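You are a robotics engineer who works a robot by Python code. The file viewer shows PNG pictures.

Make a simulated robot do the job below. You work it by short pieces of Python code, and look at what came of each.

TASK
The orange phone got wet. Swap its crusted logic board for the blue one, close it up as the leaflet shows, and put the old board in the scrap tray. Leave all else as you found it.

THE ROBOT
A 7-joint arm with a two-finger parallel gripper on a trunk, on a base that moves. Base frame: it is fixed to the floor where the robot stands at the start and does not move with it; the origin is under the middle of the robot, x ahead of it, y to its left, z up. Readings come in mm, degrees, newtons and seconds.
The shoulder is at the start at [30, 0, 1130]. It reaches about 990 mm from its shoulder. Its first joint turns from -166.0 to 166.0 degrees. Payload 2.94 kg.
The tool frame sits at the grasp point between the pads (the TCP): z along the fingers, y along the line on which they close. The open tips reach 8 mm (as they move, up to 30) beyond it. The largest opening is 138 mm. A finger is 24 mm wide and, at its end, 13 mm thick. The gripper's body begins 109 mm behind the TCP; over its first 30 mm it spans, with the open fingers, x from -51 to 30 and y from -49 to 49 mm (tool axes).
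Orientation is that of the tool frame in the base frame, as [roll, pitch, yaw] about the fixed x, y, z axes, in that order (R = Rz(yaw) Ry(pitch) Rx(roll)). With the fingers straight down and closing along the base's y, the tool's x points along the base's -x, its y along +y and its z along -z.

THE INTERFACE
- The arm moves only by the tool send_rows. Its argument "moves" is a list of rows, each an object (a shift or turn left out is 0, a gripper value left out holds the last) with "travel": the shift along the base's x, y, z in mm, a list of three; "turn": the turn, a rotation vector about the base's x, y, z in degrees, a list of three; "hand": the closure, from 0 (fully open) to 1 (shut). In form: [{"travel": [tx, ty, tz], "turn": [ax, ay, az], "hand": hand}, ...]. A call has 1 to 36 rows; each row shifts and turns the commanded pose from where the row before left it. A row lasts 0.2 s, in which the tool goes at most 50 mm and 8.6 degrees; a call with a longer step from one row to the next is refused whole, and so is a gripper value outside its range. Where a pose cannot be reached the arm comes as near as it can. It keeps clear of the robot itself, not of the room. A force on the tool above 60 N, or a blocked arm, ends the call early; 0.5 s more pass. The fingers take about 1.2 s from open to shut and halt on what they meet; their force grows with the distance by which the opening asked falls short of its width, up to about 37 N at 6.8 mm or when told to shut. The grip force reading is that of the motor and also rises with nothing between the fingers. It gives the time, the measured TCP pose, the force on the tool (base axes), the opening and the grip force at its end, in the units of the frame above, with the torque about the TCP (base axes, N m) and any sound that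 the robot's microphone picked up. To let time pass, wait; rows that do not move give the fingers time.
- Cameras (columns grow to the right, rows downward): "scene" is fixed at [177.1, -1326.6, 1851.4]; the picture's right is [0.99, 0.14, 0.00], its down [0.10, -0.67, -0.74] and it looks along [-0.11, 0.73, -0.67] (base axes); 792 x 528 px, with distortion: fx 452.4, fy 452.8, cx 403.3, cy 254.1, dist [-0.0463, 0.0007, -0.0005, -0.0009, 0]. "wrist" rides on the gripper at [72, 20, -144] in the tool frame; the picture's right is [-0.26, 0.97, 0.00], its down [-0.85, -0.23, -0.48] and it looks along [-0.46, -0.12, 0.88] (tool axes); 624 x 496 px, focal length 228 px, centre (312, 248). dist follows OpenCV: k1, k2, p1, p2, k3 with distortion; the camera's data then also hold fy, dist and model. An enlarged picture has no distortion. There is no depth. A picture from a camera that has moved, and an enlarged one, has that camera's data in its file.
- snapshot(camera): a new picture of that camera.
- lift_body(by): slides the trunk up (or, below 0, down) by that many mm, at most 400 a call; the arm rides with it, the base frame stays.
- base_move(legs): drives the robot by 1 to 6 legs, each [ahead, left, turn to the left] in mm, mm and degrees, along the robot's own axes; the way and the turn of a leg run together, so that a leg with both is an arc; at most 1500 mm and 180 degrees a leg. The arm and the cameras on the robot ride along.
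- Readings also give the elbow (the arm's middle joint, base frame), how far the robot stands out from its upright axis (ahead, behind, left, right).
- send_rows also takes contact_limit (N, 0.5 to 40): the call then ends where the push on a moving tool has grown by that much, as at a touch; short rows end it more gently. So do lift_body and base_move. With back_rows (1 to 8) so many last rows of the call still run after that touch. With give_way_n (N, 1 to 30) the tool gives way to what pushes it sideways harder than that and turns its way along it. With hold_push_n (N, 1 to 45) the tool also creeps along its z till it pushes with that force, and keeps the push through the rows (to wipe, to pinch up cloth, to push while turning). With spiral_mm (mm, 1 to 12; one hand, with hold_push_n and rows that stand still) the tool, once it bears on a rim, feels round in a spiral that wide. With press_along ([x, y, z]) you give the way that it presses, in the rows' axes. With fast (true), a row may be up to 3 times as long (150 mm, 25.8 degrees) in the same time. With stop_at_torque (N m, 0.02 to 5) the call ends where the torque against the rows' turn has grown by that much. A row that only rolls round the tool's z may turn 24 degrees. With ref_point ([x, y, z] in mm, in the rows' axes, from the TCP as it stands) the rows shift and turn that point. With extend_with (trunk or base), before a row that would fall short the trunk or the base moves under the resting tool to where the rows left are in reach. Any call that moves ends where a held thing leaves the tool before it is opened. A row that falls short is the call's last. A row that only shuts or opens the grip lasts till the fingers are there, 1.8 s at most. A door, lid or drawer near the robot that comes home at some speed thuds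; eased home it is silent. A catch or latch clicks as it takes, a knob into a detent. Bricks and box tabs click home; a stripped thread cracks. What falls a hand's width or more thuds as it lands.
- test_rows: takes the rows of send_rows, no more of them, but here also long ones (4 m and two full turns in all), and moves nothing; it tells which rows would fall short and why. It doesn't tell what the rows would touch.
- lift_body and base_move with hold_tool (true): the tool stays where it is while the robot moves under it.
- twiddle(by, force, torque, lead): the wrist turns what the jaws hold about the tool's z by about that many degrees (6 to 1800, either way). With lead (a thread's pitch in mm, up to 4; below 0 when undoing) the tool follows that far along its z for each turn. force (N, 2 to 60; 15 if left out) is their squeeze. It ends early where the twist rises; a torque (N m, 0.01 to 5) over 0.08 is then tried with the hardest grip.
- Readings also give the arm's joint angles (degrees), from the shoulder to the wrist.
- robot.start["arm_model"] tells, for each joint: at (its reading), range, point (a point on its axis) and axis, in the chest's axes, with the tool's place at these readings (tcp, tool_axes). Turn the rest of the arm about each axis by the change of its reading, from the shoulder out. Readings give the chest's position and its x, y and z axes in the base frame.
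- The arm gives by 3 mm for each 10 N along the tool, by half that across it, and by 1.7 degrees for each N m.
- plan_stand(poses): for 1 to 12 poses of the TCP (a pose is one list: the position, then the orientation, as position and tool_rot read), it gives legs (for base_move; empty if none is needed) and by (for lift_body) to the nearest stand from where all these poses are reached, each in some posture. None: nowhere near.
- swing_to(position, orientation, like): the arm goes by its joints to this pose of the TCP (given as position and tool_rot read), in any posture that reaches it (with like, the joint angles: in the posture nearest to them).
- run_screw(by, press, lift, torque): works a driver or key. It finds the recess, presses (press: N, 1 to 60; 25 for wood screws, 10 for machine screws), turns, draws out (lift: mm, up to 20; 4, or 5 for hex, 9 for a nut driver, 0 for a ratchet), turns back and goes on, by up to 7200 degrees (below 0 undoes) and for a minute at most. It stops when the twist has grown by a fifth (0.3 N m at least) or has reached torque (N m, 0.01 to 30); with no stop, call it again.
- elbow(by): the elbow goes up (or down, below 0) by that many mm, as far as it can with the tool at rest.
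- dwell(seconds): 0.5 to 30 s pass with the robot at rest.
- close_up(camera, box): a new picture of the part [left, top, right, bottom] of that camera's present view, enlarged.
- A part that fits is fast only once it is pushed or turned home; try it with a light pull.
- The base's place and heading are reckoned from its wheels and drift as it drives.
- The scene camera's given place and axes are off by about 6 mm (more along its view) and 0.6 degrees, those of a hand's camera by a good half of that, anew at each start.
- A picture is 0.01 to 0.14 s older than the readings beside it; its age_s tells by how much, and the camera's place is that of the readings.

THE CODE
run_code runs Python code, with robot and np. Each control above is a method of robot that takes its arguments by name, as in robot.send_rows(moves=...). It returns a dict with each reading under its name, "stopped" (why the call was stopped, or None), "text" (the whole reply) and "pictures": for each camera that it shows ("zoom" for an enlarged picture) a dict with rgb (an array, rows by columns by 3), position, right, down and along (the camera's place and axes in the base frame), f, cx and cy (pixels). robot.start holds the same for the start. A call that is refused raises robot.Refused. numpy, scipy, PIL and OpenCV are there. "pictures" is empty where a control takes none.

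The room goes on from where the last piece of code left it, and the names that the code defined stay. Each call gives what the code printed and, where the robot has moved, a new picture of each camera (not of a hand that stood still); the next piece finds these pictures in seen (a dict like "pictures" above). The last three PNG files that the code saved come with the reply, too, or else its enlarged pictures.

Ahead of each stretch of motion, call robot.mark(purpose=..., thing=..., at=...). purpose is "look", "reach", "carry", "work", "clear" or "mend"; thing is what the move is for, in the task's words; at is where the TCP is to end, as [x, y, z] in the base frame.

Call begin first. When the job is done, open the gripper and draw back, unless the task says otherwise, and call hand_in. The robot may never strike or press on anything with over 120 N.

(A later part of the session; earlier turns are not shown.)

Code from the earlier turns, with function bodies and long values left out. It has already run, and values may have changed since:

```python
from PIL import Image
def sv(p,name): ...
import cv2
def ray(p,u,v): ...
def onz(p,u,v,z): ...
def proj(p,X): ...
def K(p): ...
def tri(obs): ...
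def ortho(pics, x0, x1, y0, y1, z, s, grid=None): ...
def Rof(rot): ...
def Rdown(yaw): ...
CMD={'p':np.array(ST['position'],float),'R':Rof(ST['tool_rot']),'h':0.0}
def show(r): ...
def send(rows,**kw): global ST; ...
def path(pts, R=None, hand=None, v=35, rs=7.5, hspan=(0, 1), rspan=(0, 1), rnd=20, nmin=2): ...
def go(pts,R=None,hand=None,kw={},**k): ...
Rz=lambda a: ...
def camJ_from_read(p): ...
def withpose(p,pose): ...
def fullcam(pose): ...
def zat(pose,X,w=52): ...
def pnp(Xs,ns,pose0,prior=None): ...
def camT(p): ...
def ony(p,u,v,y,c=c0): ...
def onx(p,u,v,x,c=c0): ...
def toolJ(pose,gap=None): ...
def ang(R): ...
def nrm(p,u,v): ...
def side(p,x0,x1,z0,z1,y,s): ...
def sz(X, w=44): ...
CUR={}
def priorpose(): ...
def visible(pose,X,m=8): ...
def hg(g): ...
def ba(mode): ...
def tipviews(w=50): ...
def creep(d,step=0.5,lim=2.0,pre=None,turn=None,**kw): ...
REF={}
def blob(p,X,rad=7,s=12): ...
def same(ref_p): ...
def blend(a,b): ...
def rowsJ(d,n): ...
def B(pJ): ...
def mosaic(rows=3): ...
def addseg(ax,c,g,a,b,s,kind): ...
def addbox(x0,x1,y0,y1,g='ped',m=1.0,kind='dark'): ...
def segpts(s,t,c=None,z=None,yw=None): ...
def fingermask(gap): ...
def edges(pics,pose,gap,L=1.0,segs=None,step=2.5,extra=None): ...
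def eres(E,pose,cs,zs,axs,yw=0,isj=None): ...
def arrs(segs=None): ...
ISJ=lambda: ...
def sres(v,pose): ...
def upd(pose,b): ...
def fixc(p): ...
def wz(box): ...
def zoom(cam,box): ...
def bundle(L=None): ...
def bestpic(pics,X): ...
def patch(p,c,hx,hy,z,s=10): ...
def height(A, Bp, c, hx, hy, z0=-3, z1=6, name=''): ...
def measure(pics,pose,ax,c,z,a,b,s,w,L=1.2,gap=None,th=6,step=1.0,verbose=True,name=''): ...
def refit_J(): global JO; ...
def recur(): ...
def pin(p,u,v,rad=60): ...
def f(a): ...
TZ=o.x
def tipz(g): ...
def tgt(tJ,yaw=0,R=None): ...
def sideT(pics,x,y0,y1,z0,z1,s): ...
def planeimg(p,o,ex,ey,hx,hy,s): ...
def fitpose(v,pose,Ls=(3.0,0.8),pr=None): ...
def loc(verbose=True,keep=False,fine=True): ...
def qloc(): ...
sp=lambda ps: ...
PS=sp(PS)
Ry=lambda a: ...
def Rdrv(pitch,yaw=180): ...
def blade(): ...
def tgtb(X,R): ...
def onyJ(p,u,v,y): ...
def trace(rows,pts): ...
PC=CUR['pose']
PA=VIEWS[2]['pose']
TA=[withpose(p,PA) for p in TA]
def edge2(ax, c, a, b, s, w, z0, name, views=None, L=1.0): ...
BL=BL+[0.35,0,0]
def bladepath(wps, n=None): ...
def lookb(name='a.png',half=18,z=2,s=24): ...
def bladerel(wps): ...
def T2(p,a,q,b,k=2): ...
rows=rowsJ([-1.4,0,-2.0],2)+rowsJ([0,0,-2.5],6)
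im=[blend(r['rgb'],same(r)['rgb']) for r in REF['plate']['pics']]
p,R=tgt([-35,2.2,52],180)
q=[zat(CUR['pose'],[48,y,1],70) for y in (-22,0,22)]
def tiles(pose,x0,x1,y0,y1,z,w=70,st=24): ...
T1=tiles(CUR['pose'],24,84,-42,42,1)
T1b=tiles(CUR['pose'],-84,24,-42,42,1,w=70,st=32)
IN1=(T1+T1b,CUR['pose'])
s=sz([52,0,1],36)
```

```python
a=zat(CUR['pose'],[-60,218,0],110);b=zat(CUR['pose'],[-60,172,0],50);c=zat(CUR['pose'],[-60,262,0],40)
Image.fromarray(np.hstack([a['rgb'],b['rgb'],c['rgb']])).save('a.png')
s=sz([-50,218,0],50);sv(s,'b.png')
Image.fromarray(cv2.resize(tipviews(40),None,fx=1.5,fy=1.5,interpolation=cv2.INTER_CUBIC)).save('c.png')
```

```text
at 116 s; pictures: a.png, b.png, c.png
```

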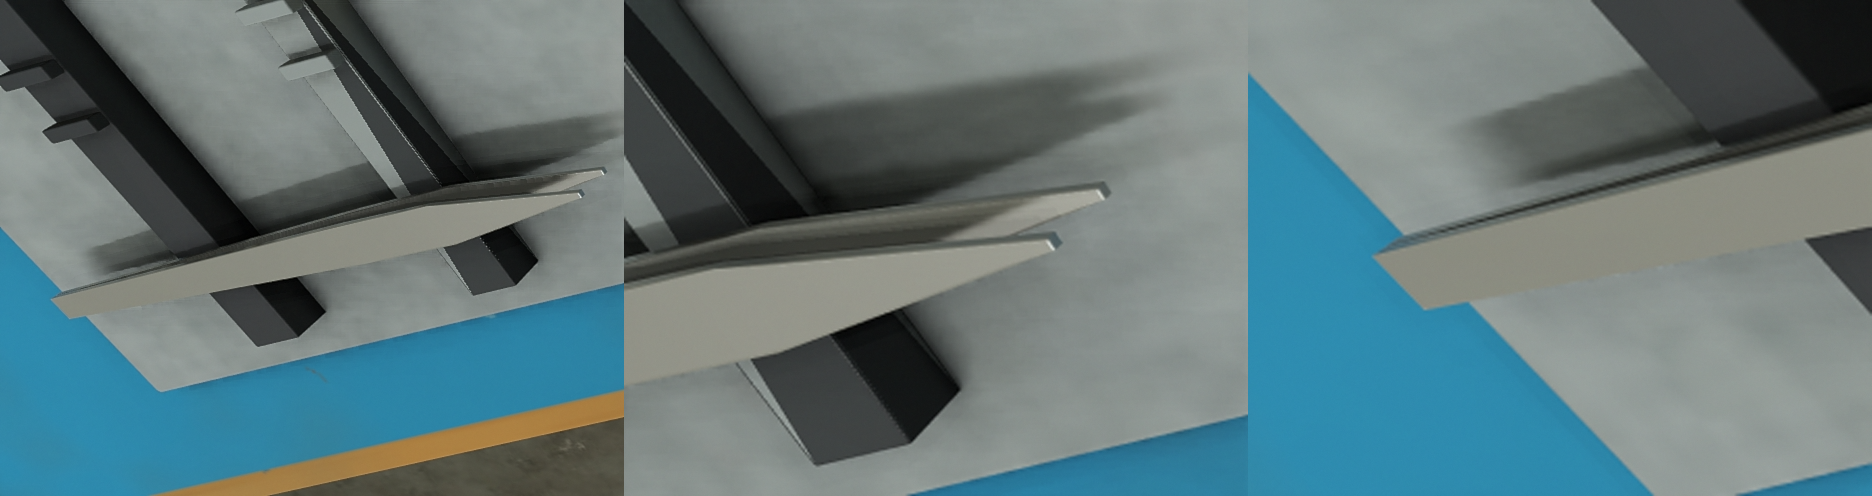

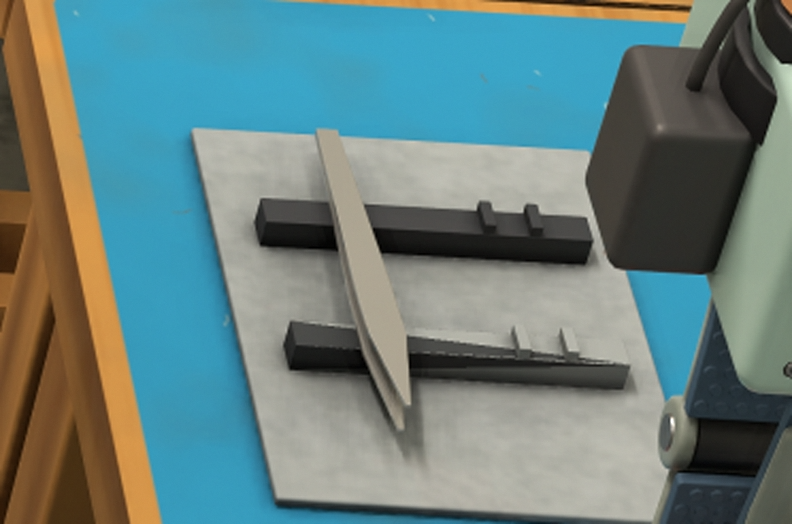

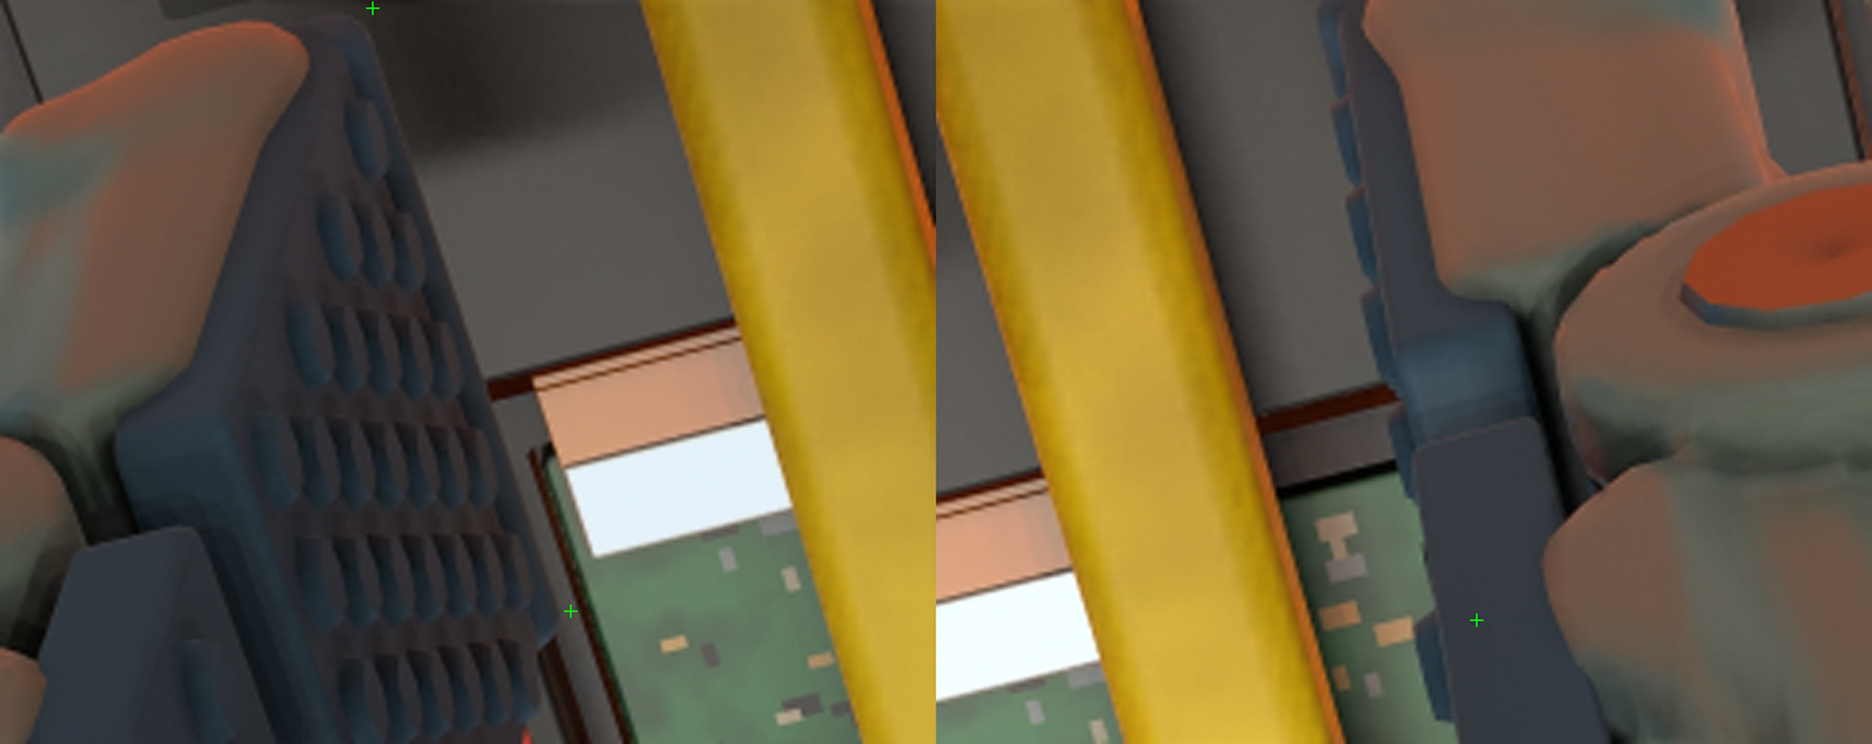

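```python
def big(p,k=2): return cv2.resize(p['rgb'],None,fx=k,fy=k,interpolation=cv2.INTER_CUBIC)
s1=sz([39,-14,1],12);s2=sz([62,-5,1],12)
Image.fromarray(np.vstack([s1['rgb'],s2['rgb']])).save('a.png')
# wrist, extreme zooms
a=zat(CUR['pose'],[62,24,1],24);b=zat(CUR['pose'],[36,22,1],24);c=zat(CUR['pose'],[62,8,1],24);d=zat(CUR['pose'],[38,6,3],24)
Image.fromarray(np.vstack([np.hstack([a['rgb'],b['rgb']]),np.hstack([c['rgb'],d['rgb']])])).save('b.png')
print(s1['f'],a['f'])
```

```text
6478.3 3640.9
at 116 s; pictures: a.png, b.png
```

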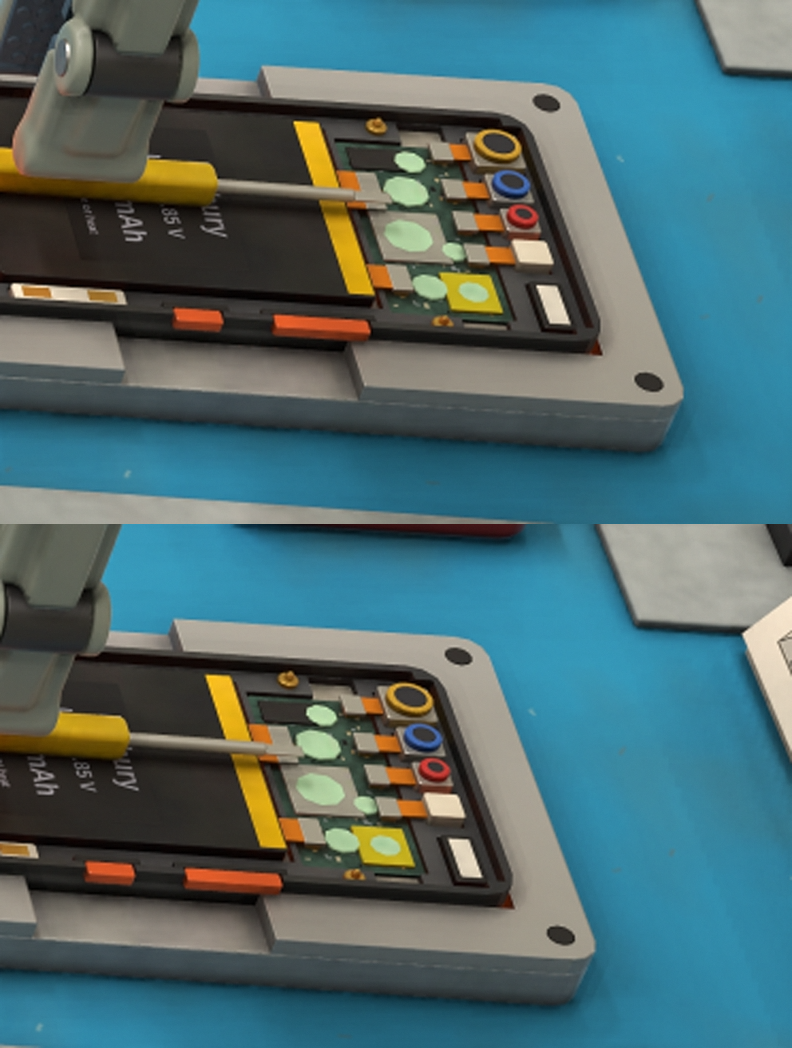

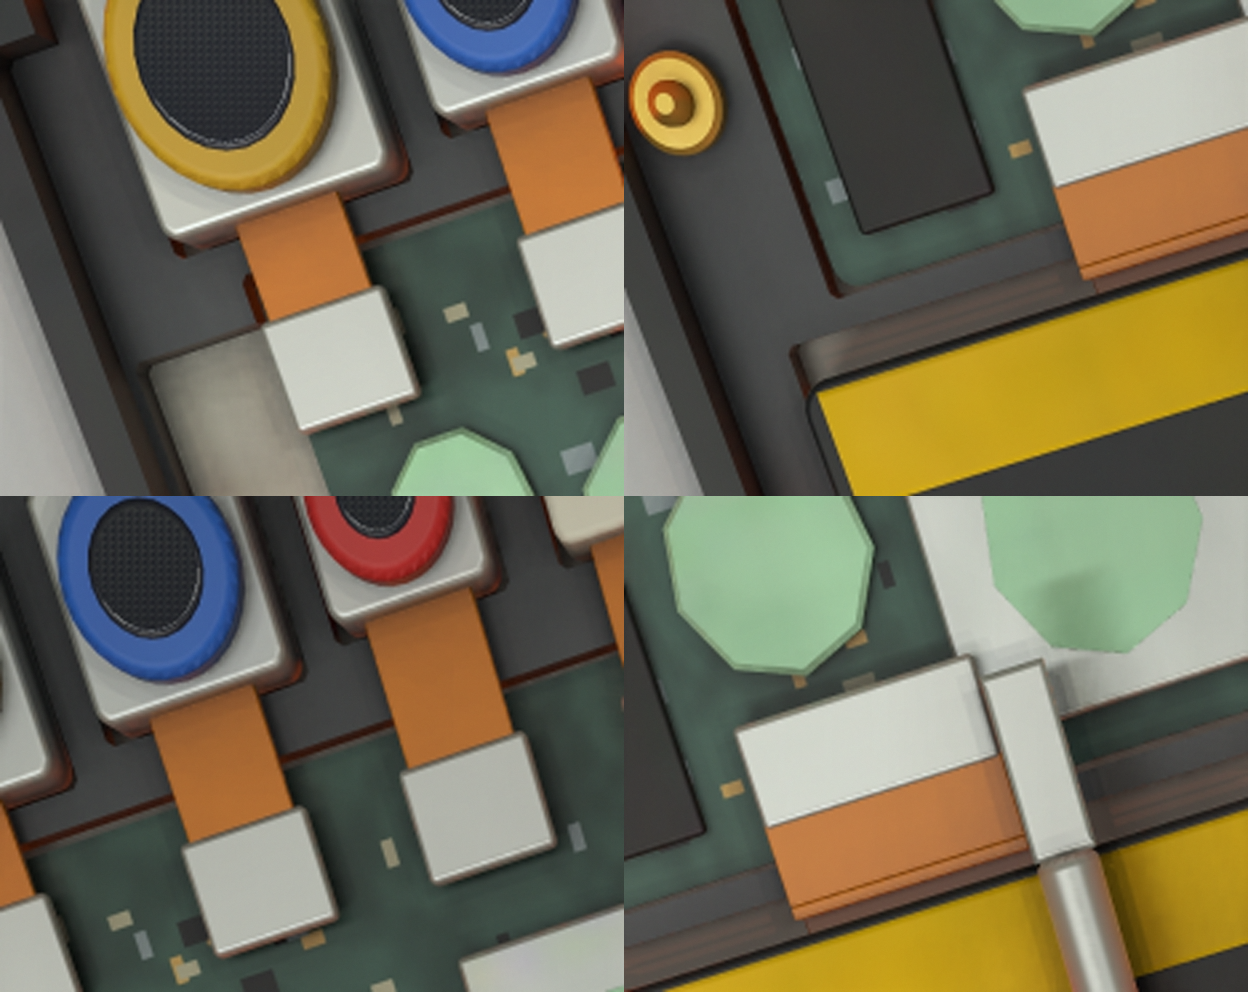

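```python
def avgs(X,n=6):
    L=[sz(X,40) for _ in range(n)];p=dict(L[0]);p['rgb']=np.mean([l['rgb'].astype(float) for l in L],0).astype(np.uint8);return p
SS=avgs([50,0,1])
def gam(im,g=0.6): return (255*(im/255.)**g).astype(np.uint8)
ims=[gam(side(SS,26,80,-4,9,y,32)) for y in (-22.3,-11.8,9.2,21.6)]
Image.fromarray(np.vstack(ims)).save('a.png')
print(PS[0])
```

```text
[ -483.627 -1103.221   977.878]
at 116 s; pictures: a.png
```

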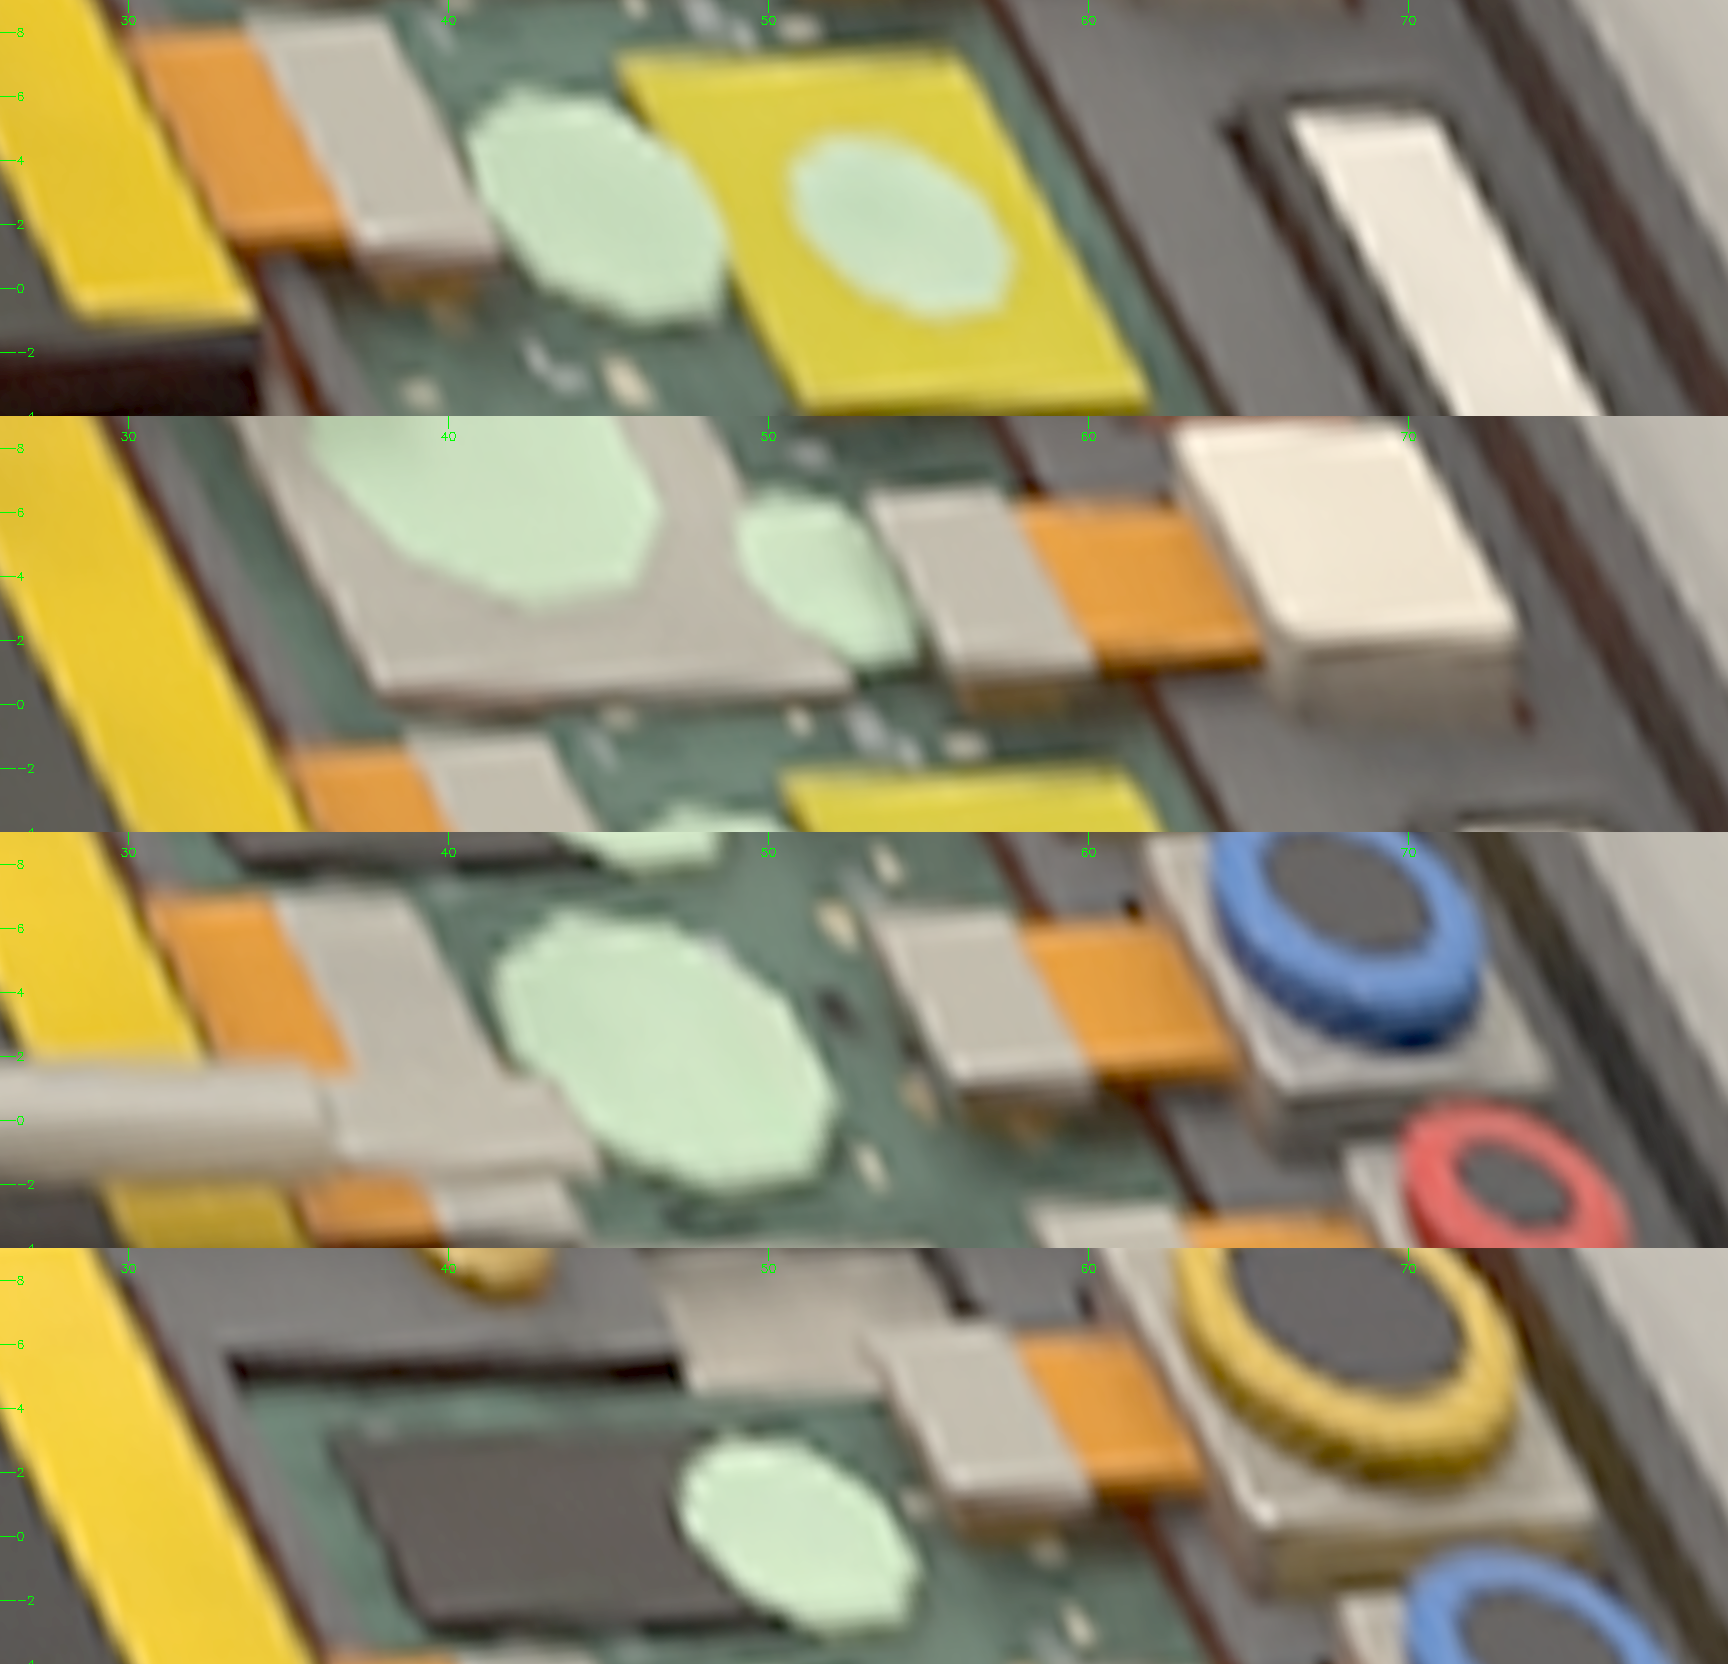

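```python
Image.fromarray(gam(ortho(TA,-82,-38,-40,40,1.0,22,5),0.8)).save('a.png')
S2=avgs([-55,0,1])
Image.fromarray(np.vstack([gam(side(S2,-80,-30,-6,12,y,30)) for y in (-24,-8,12)])).save('b.png')
print(PA[0],PC[0])
```

```text
[-48.912  20.116 210.693] [121.052 -32.265 151.05 ]
at 116 s; pictures: a.png, b.png
```

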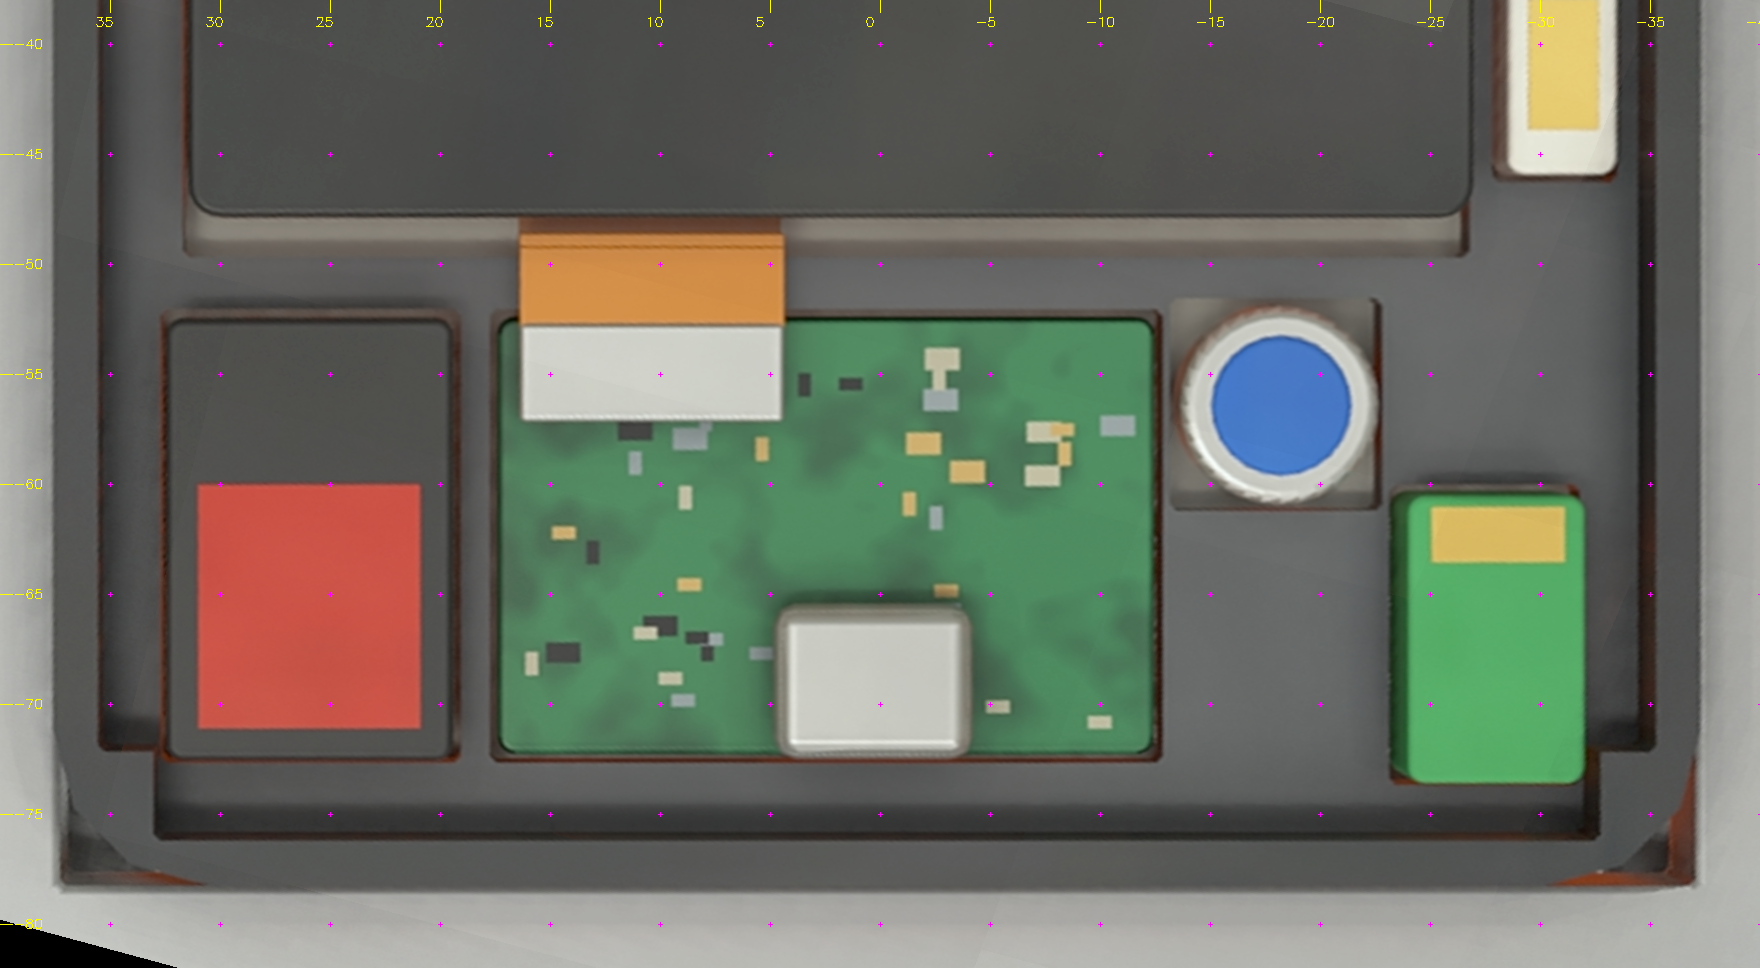

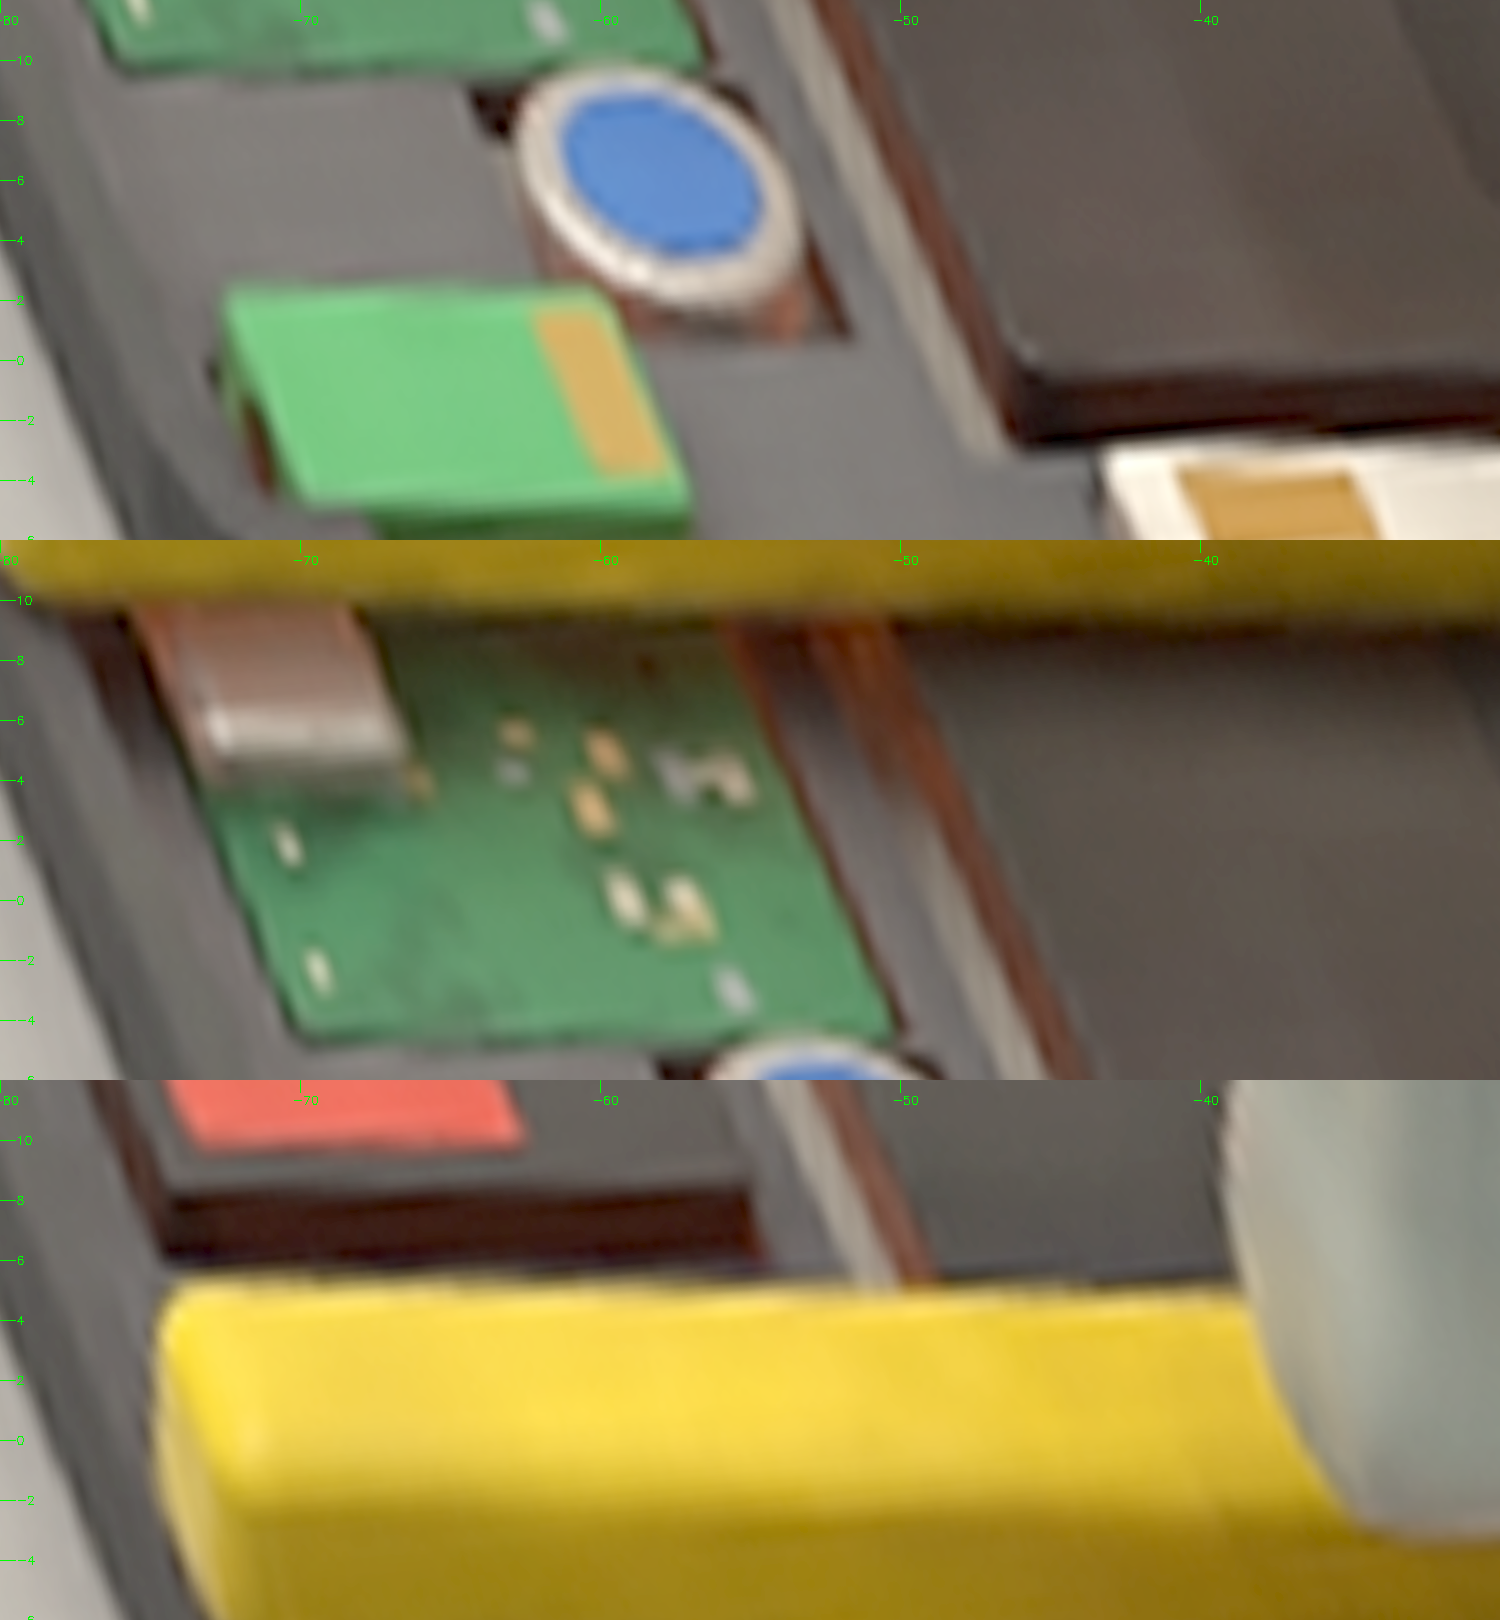

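```python
pics,pose=IN1
Image.fromarray(np.hstack([ortho(T1+T1b,28,44,-6,10,7.1,40,2),ortho(T1+T1b,-8,8,-6,10,10.7,40,2),ortho(T1+T1b,-84,-68,-6,10,10.7,40,2)])).save('a.png')
print(REF['driver']['BL'],BL, TZ)
```

```text
[74.943 -0.09  22.259] [75.293 -0.09  22.259] [63.737 20.553 -9.872 28.441]
at 116 s; pictures: a.png
```

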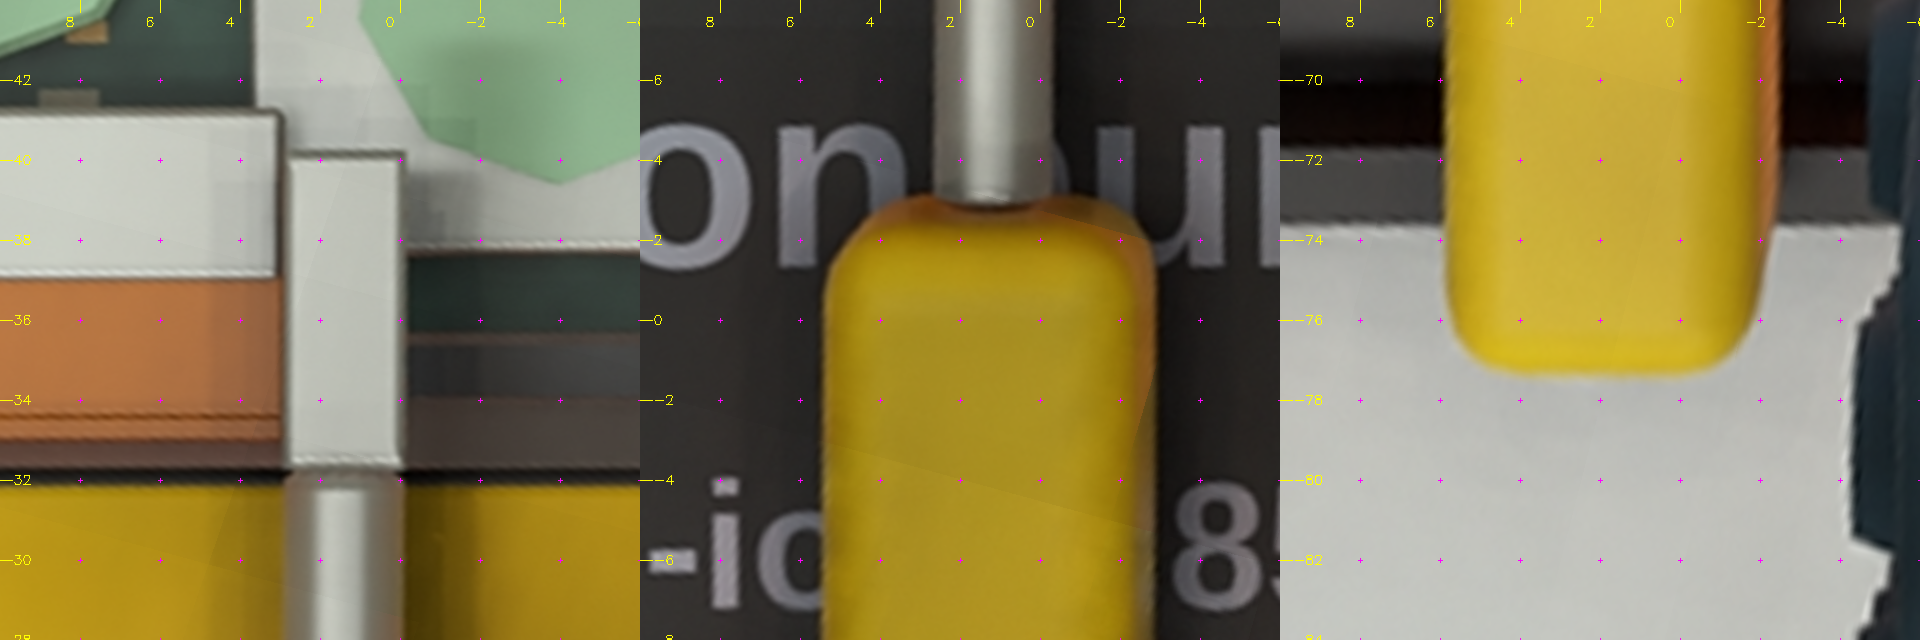

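```python
p,R=tgt([-25,1.6,31.0],179.7)
robot.mark(purpose='reach',thing='flat driver',at=(p-[0,0,1.1]).tolist())
rows=path([p+[0,0,8],p],R,hand=hg(15),v=10,rnd=8,hspan=(0,0.6))
rows+=[{'travel':[0,0,-0.4],'hand':hg(11)},{'travel':[0,0,-0.7],'hand':hg(7)},{'hand':1.0},{}]
send(rows)
qloc()
q=zat(CUR['pose'],[30,1,7],50)
Image.fromarray(np.hstack([ortho([q],28,44,-6,10,7.1,31,2)[:496],tipviews(40)])).save('a.png')
sv(sz([5,0,5],40),'b.png')
```

```text
t 123.0 pos [588.3, -187.3, 895.7] rot [180.0, 0.1, 2.5] F [0.2, -0.1, -0.1] M [0.01, 0.01, -0.02] gap 8.1 grip 16.7 stop None | cmd [ 588.372 -187.404  895.195]
   >> mean force: [0.25, 0.27, 0.42]
   >> joints allow a turn about the tool's z of: [360.0, -40.0]
edges 164 med 0.029 inl 0.95 scr 3 TCP [-24.717   1.645  29.734] ang [  0.165   0.001 179.688] tip [-24.765   1.645   3.466] | read-vis [ 1.196 -0.087 -0.074] [ 0.001 -0.006 -0.058] cmd-vis [ 1.262 -0.194 -0.579] [ 0.05  -0.056 -0.158]
at 123 s; pictures: scene, wrist, a.png, b.png
```

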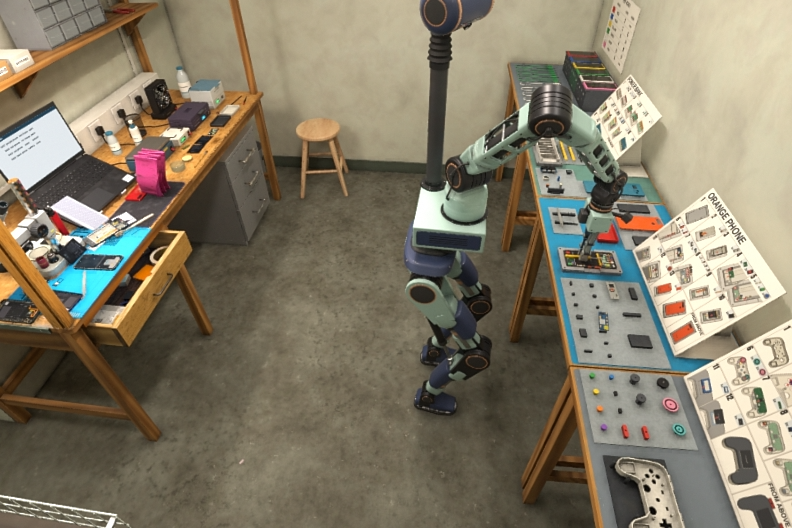

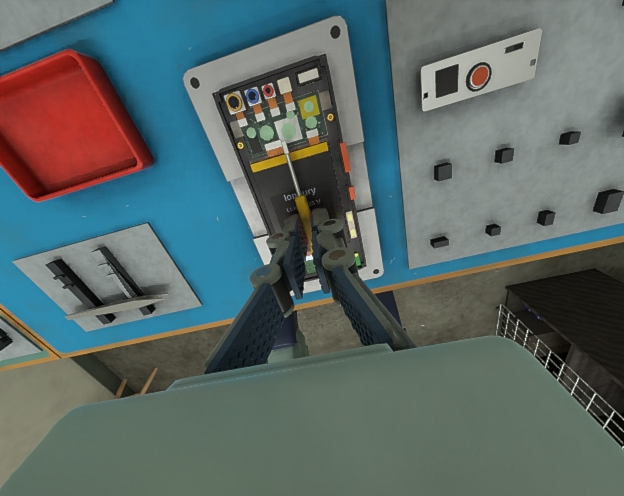

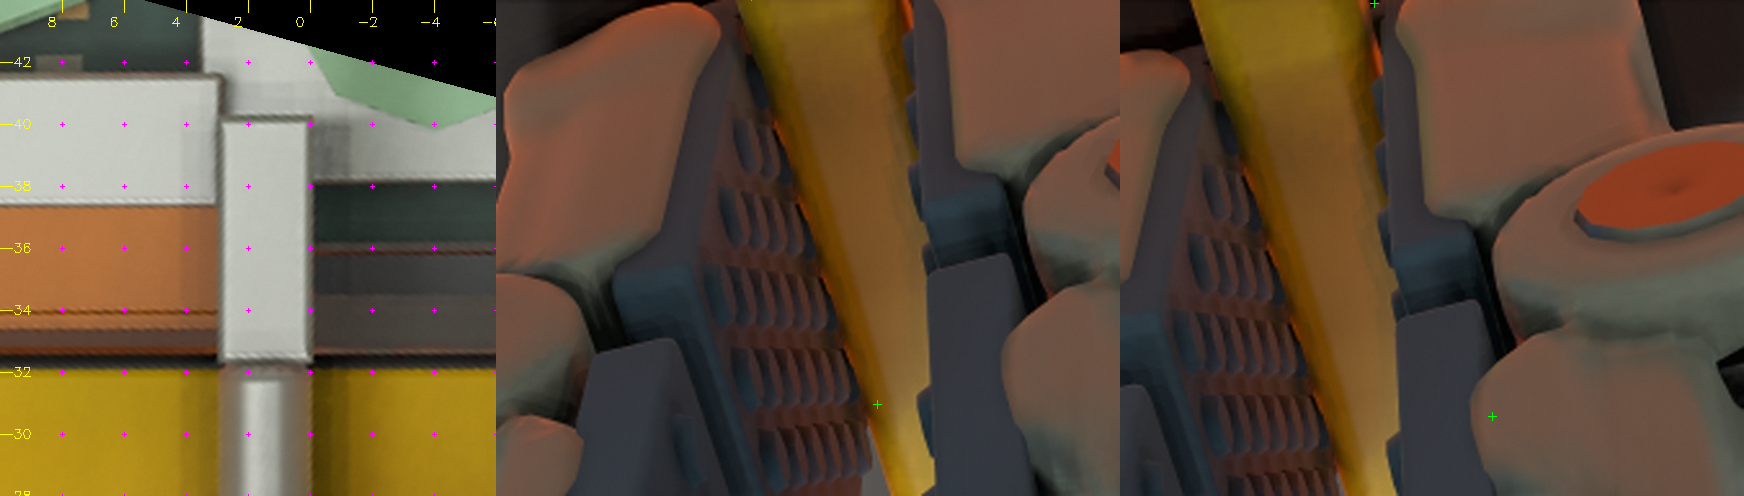

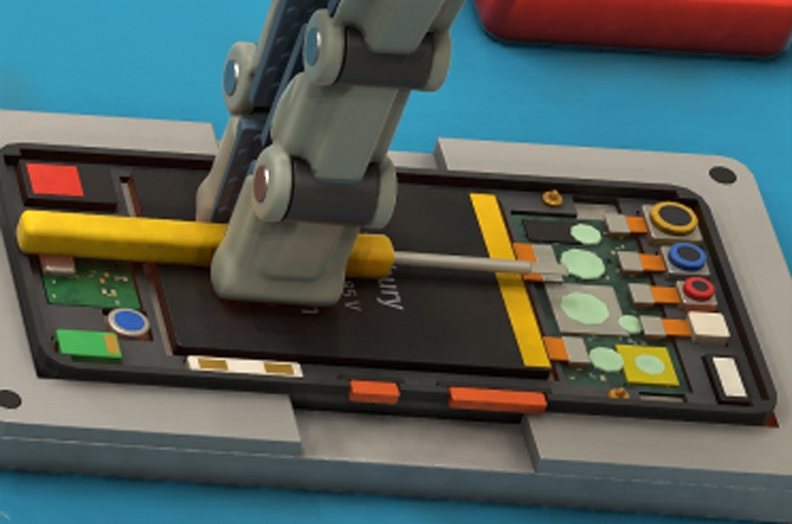

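```python
BL=CUR['R'].T@(np.array([40.25,1.42,6.8])-CUR['t']);print(BL)
REF['driver2']=dict(pic=zat(CUR['pose'],blade(),40))
Rt=Rdrv(22,90)
print(Rt@np.array([1,0,0]))
p,R=tgtb([34.9,-8.5,4.0],Rt)
rows=path([CMD['p']+[0,0,30],p+[0,0,14],p],R,hand=1.0,v=25,rnd=20,rspan=(0.12,0.9),rs=8.4)
print(len(rows));print(np.round(trace(rows,[BL,BL-[118,0,0]]),1))
t=robot.test_rows(moves=rows);print(t['text'])
```

```text
[65.009 -0.129 22.814]
[-0.    -0.927 -0.375]
22
[[ 41.5   1.1   6.9 -76.5   2.    7. ]
 [ 41.5   1.1   8.8 -76.5   2.    8.9]
 [ 41.5   0.9  11.8 -76.5   2.2  11.9]
 [ 41.4  -0.6  15.4 -76.5   3.6  16.1]
 [ 40.9  -3.7  19.5 -76.6   6.6  21.5]
 [ 40.5  -7.9  24.  -75.9  11.2  27.9]
 [ 40.8 -11.9  28.2 -73.2  17.9  34.7]
 [ 42.5 -15.   30.5 -67.4  26.9  40.1]
 [ 44.5 -17.4  30.  -59.3  37.2  43.3]
 [ 45.7 -19.3  28.2 -49.8  47.8  45.6]
 [ 46.  -20.7  26.4 -39.2  58.   48.1]
 [ 45.5 -21.2  24.6 -27.8  67.6  50.5]
 [ 44.5 -20.7  22.9 -15.8  76.1  52.9]
 [ 43.1 -19.3  21.4  -3.9  83.5  55.2]
 [ 41.8 -17.   20.1   7.6  89.7  57.2]
 [ 40.7 -14.1  19.1  18.3  94.7  58.9]
 [ 40.1 -11.1  17.6  27.5  98.6  59.4]
 [ 38.6  -9.2  13.3  33.4 100.5  56.6]
 [ 36.6  -8.7   9.   35.8 100.7  53.1]
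 [ 36.   -8.7   5.9  36.3 100.7  50.2]
 [ 36.   -8.7   4.   36.3 100.7  48.3]
 [ 36.   -8.7   3.4  36.3 100.7  47.7]]
every row is in reach
at 123 s; pictures: scene, wrist, 867_zoom.png
```

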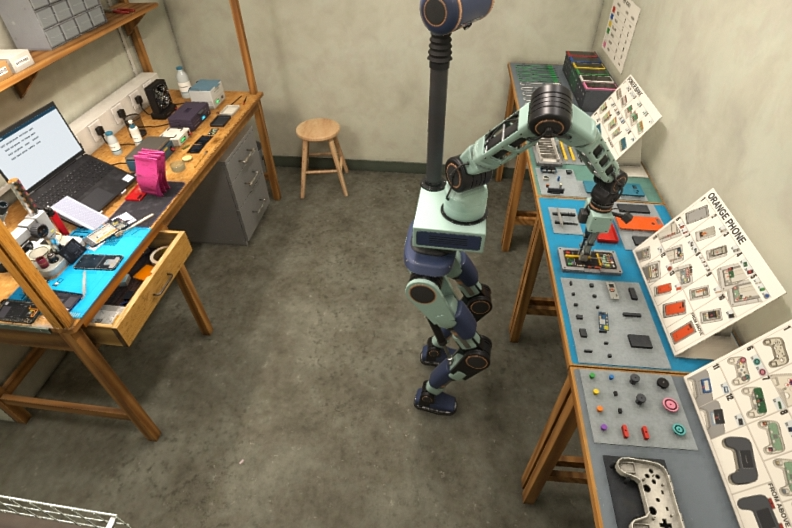

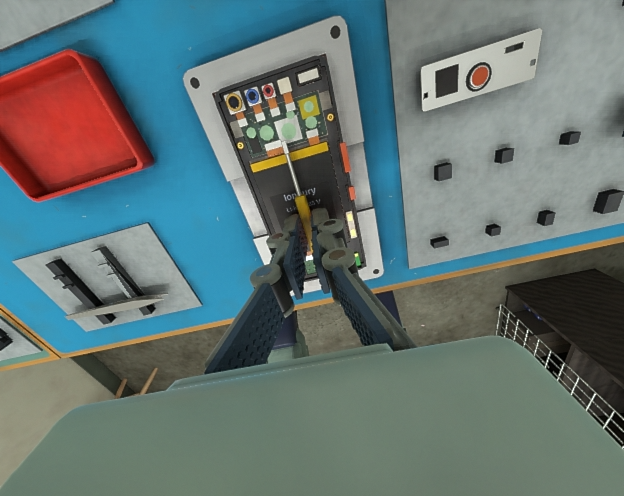

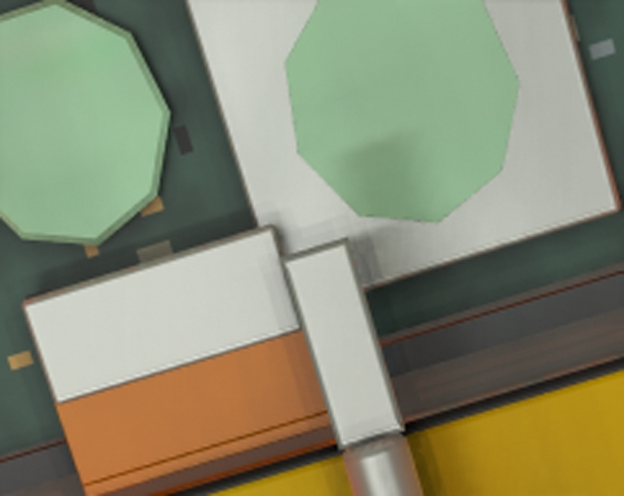

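```python
p,R=tgtb([35.2,-8.5,5.5],Rt)
robot.mark(purpose='carry',thing='flat driver',at=p.tolist())
rows=path([CMD['p']+[0,0,26],p+[0,0,12],p],R,hand=1.0,v=25,rnd=20,rspan=(0.12,0.9),rs=8.4)
send(rows)
loc()
lookb('a.png',half=14,z=1.0,s=30)
r=REF['driver2']['pic'];Image.fromarray(blend(r['rgb'],same(r)['rgb'])).save('b.png')
IN2=(tiles(CUR['pose'],24,84,-42,42,1),CUR['pose'])
Image.fromarray(ortho(IN2[0],24,82,-40,40,1.0,22,5)).save('c.png');print(CUR['pose'][0])
```

```text
t 127.7 pos [645.2, -142.7, 916.5] rot [-179.8, 21.9, -87.3] F [-0.2, -0.8, -0.5] M [0.0, 0.01, -0.02] gap 8.1 grip 16.5 stop None | cmd [ 646.003 -142.878  916.467]
   >> joints allow a turn about the tool's z of: [310.0, -120.0]
edges 134 med 0.011 inl 1.00 scr 3 TCP [35.298 44.591 50.49 ] ang [ 17.118 -17.287  88.627] tip [35.361 54.404 26.124] | read-vis [ 0.242 -1.338 -0.031] [-0.037 -0.113 -0.056] cmd-vis [ 1.035 -1.556 -0.063] [0.114 0.122 0.019]
blade [35.314 -7.189  5.042]
[ 13.741 -72.923 159.183]
at 128 s; pictures: scene, wrist, a.png, b.png, c.png
```

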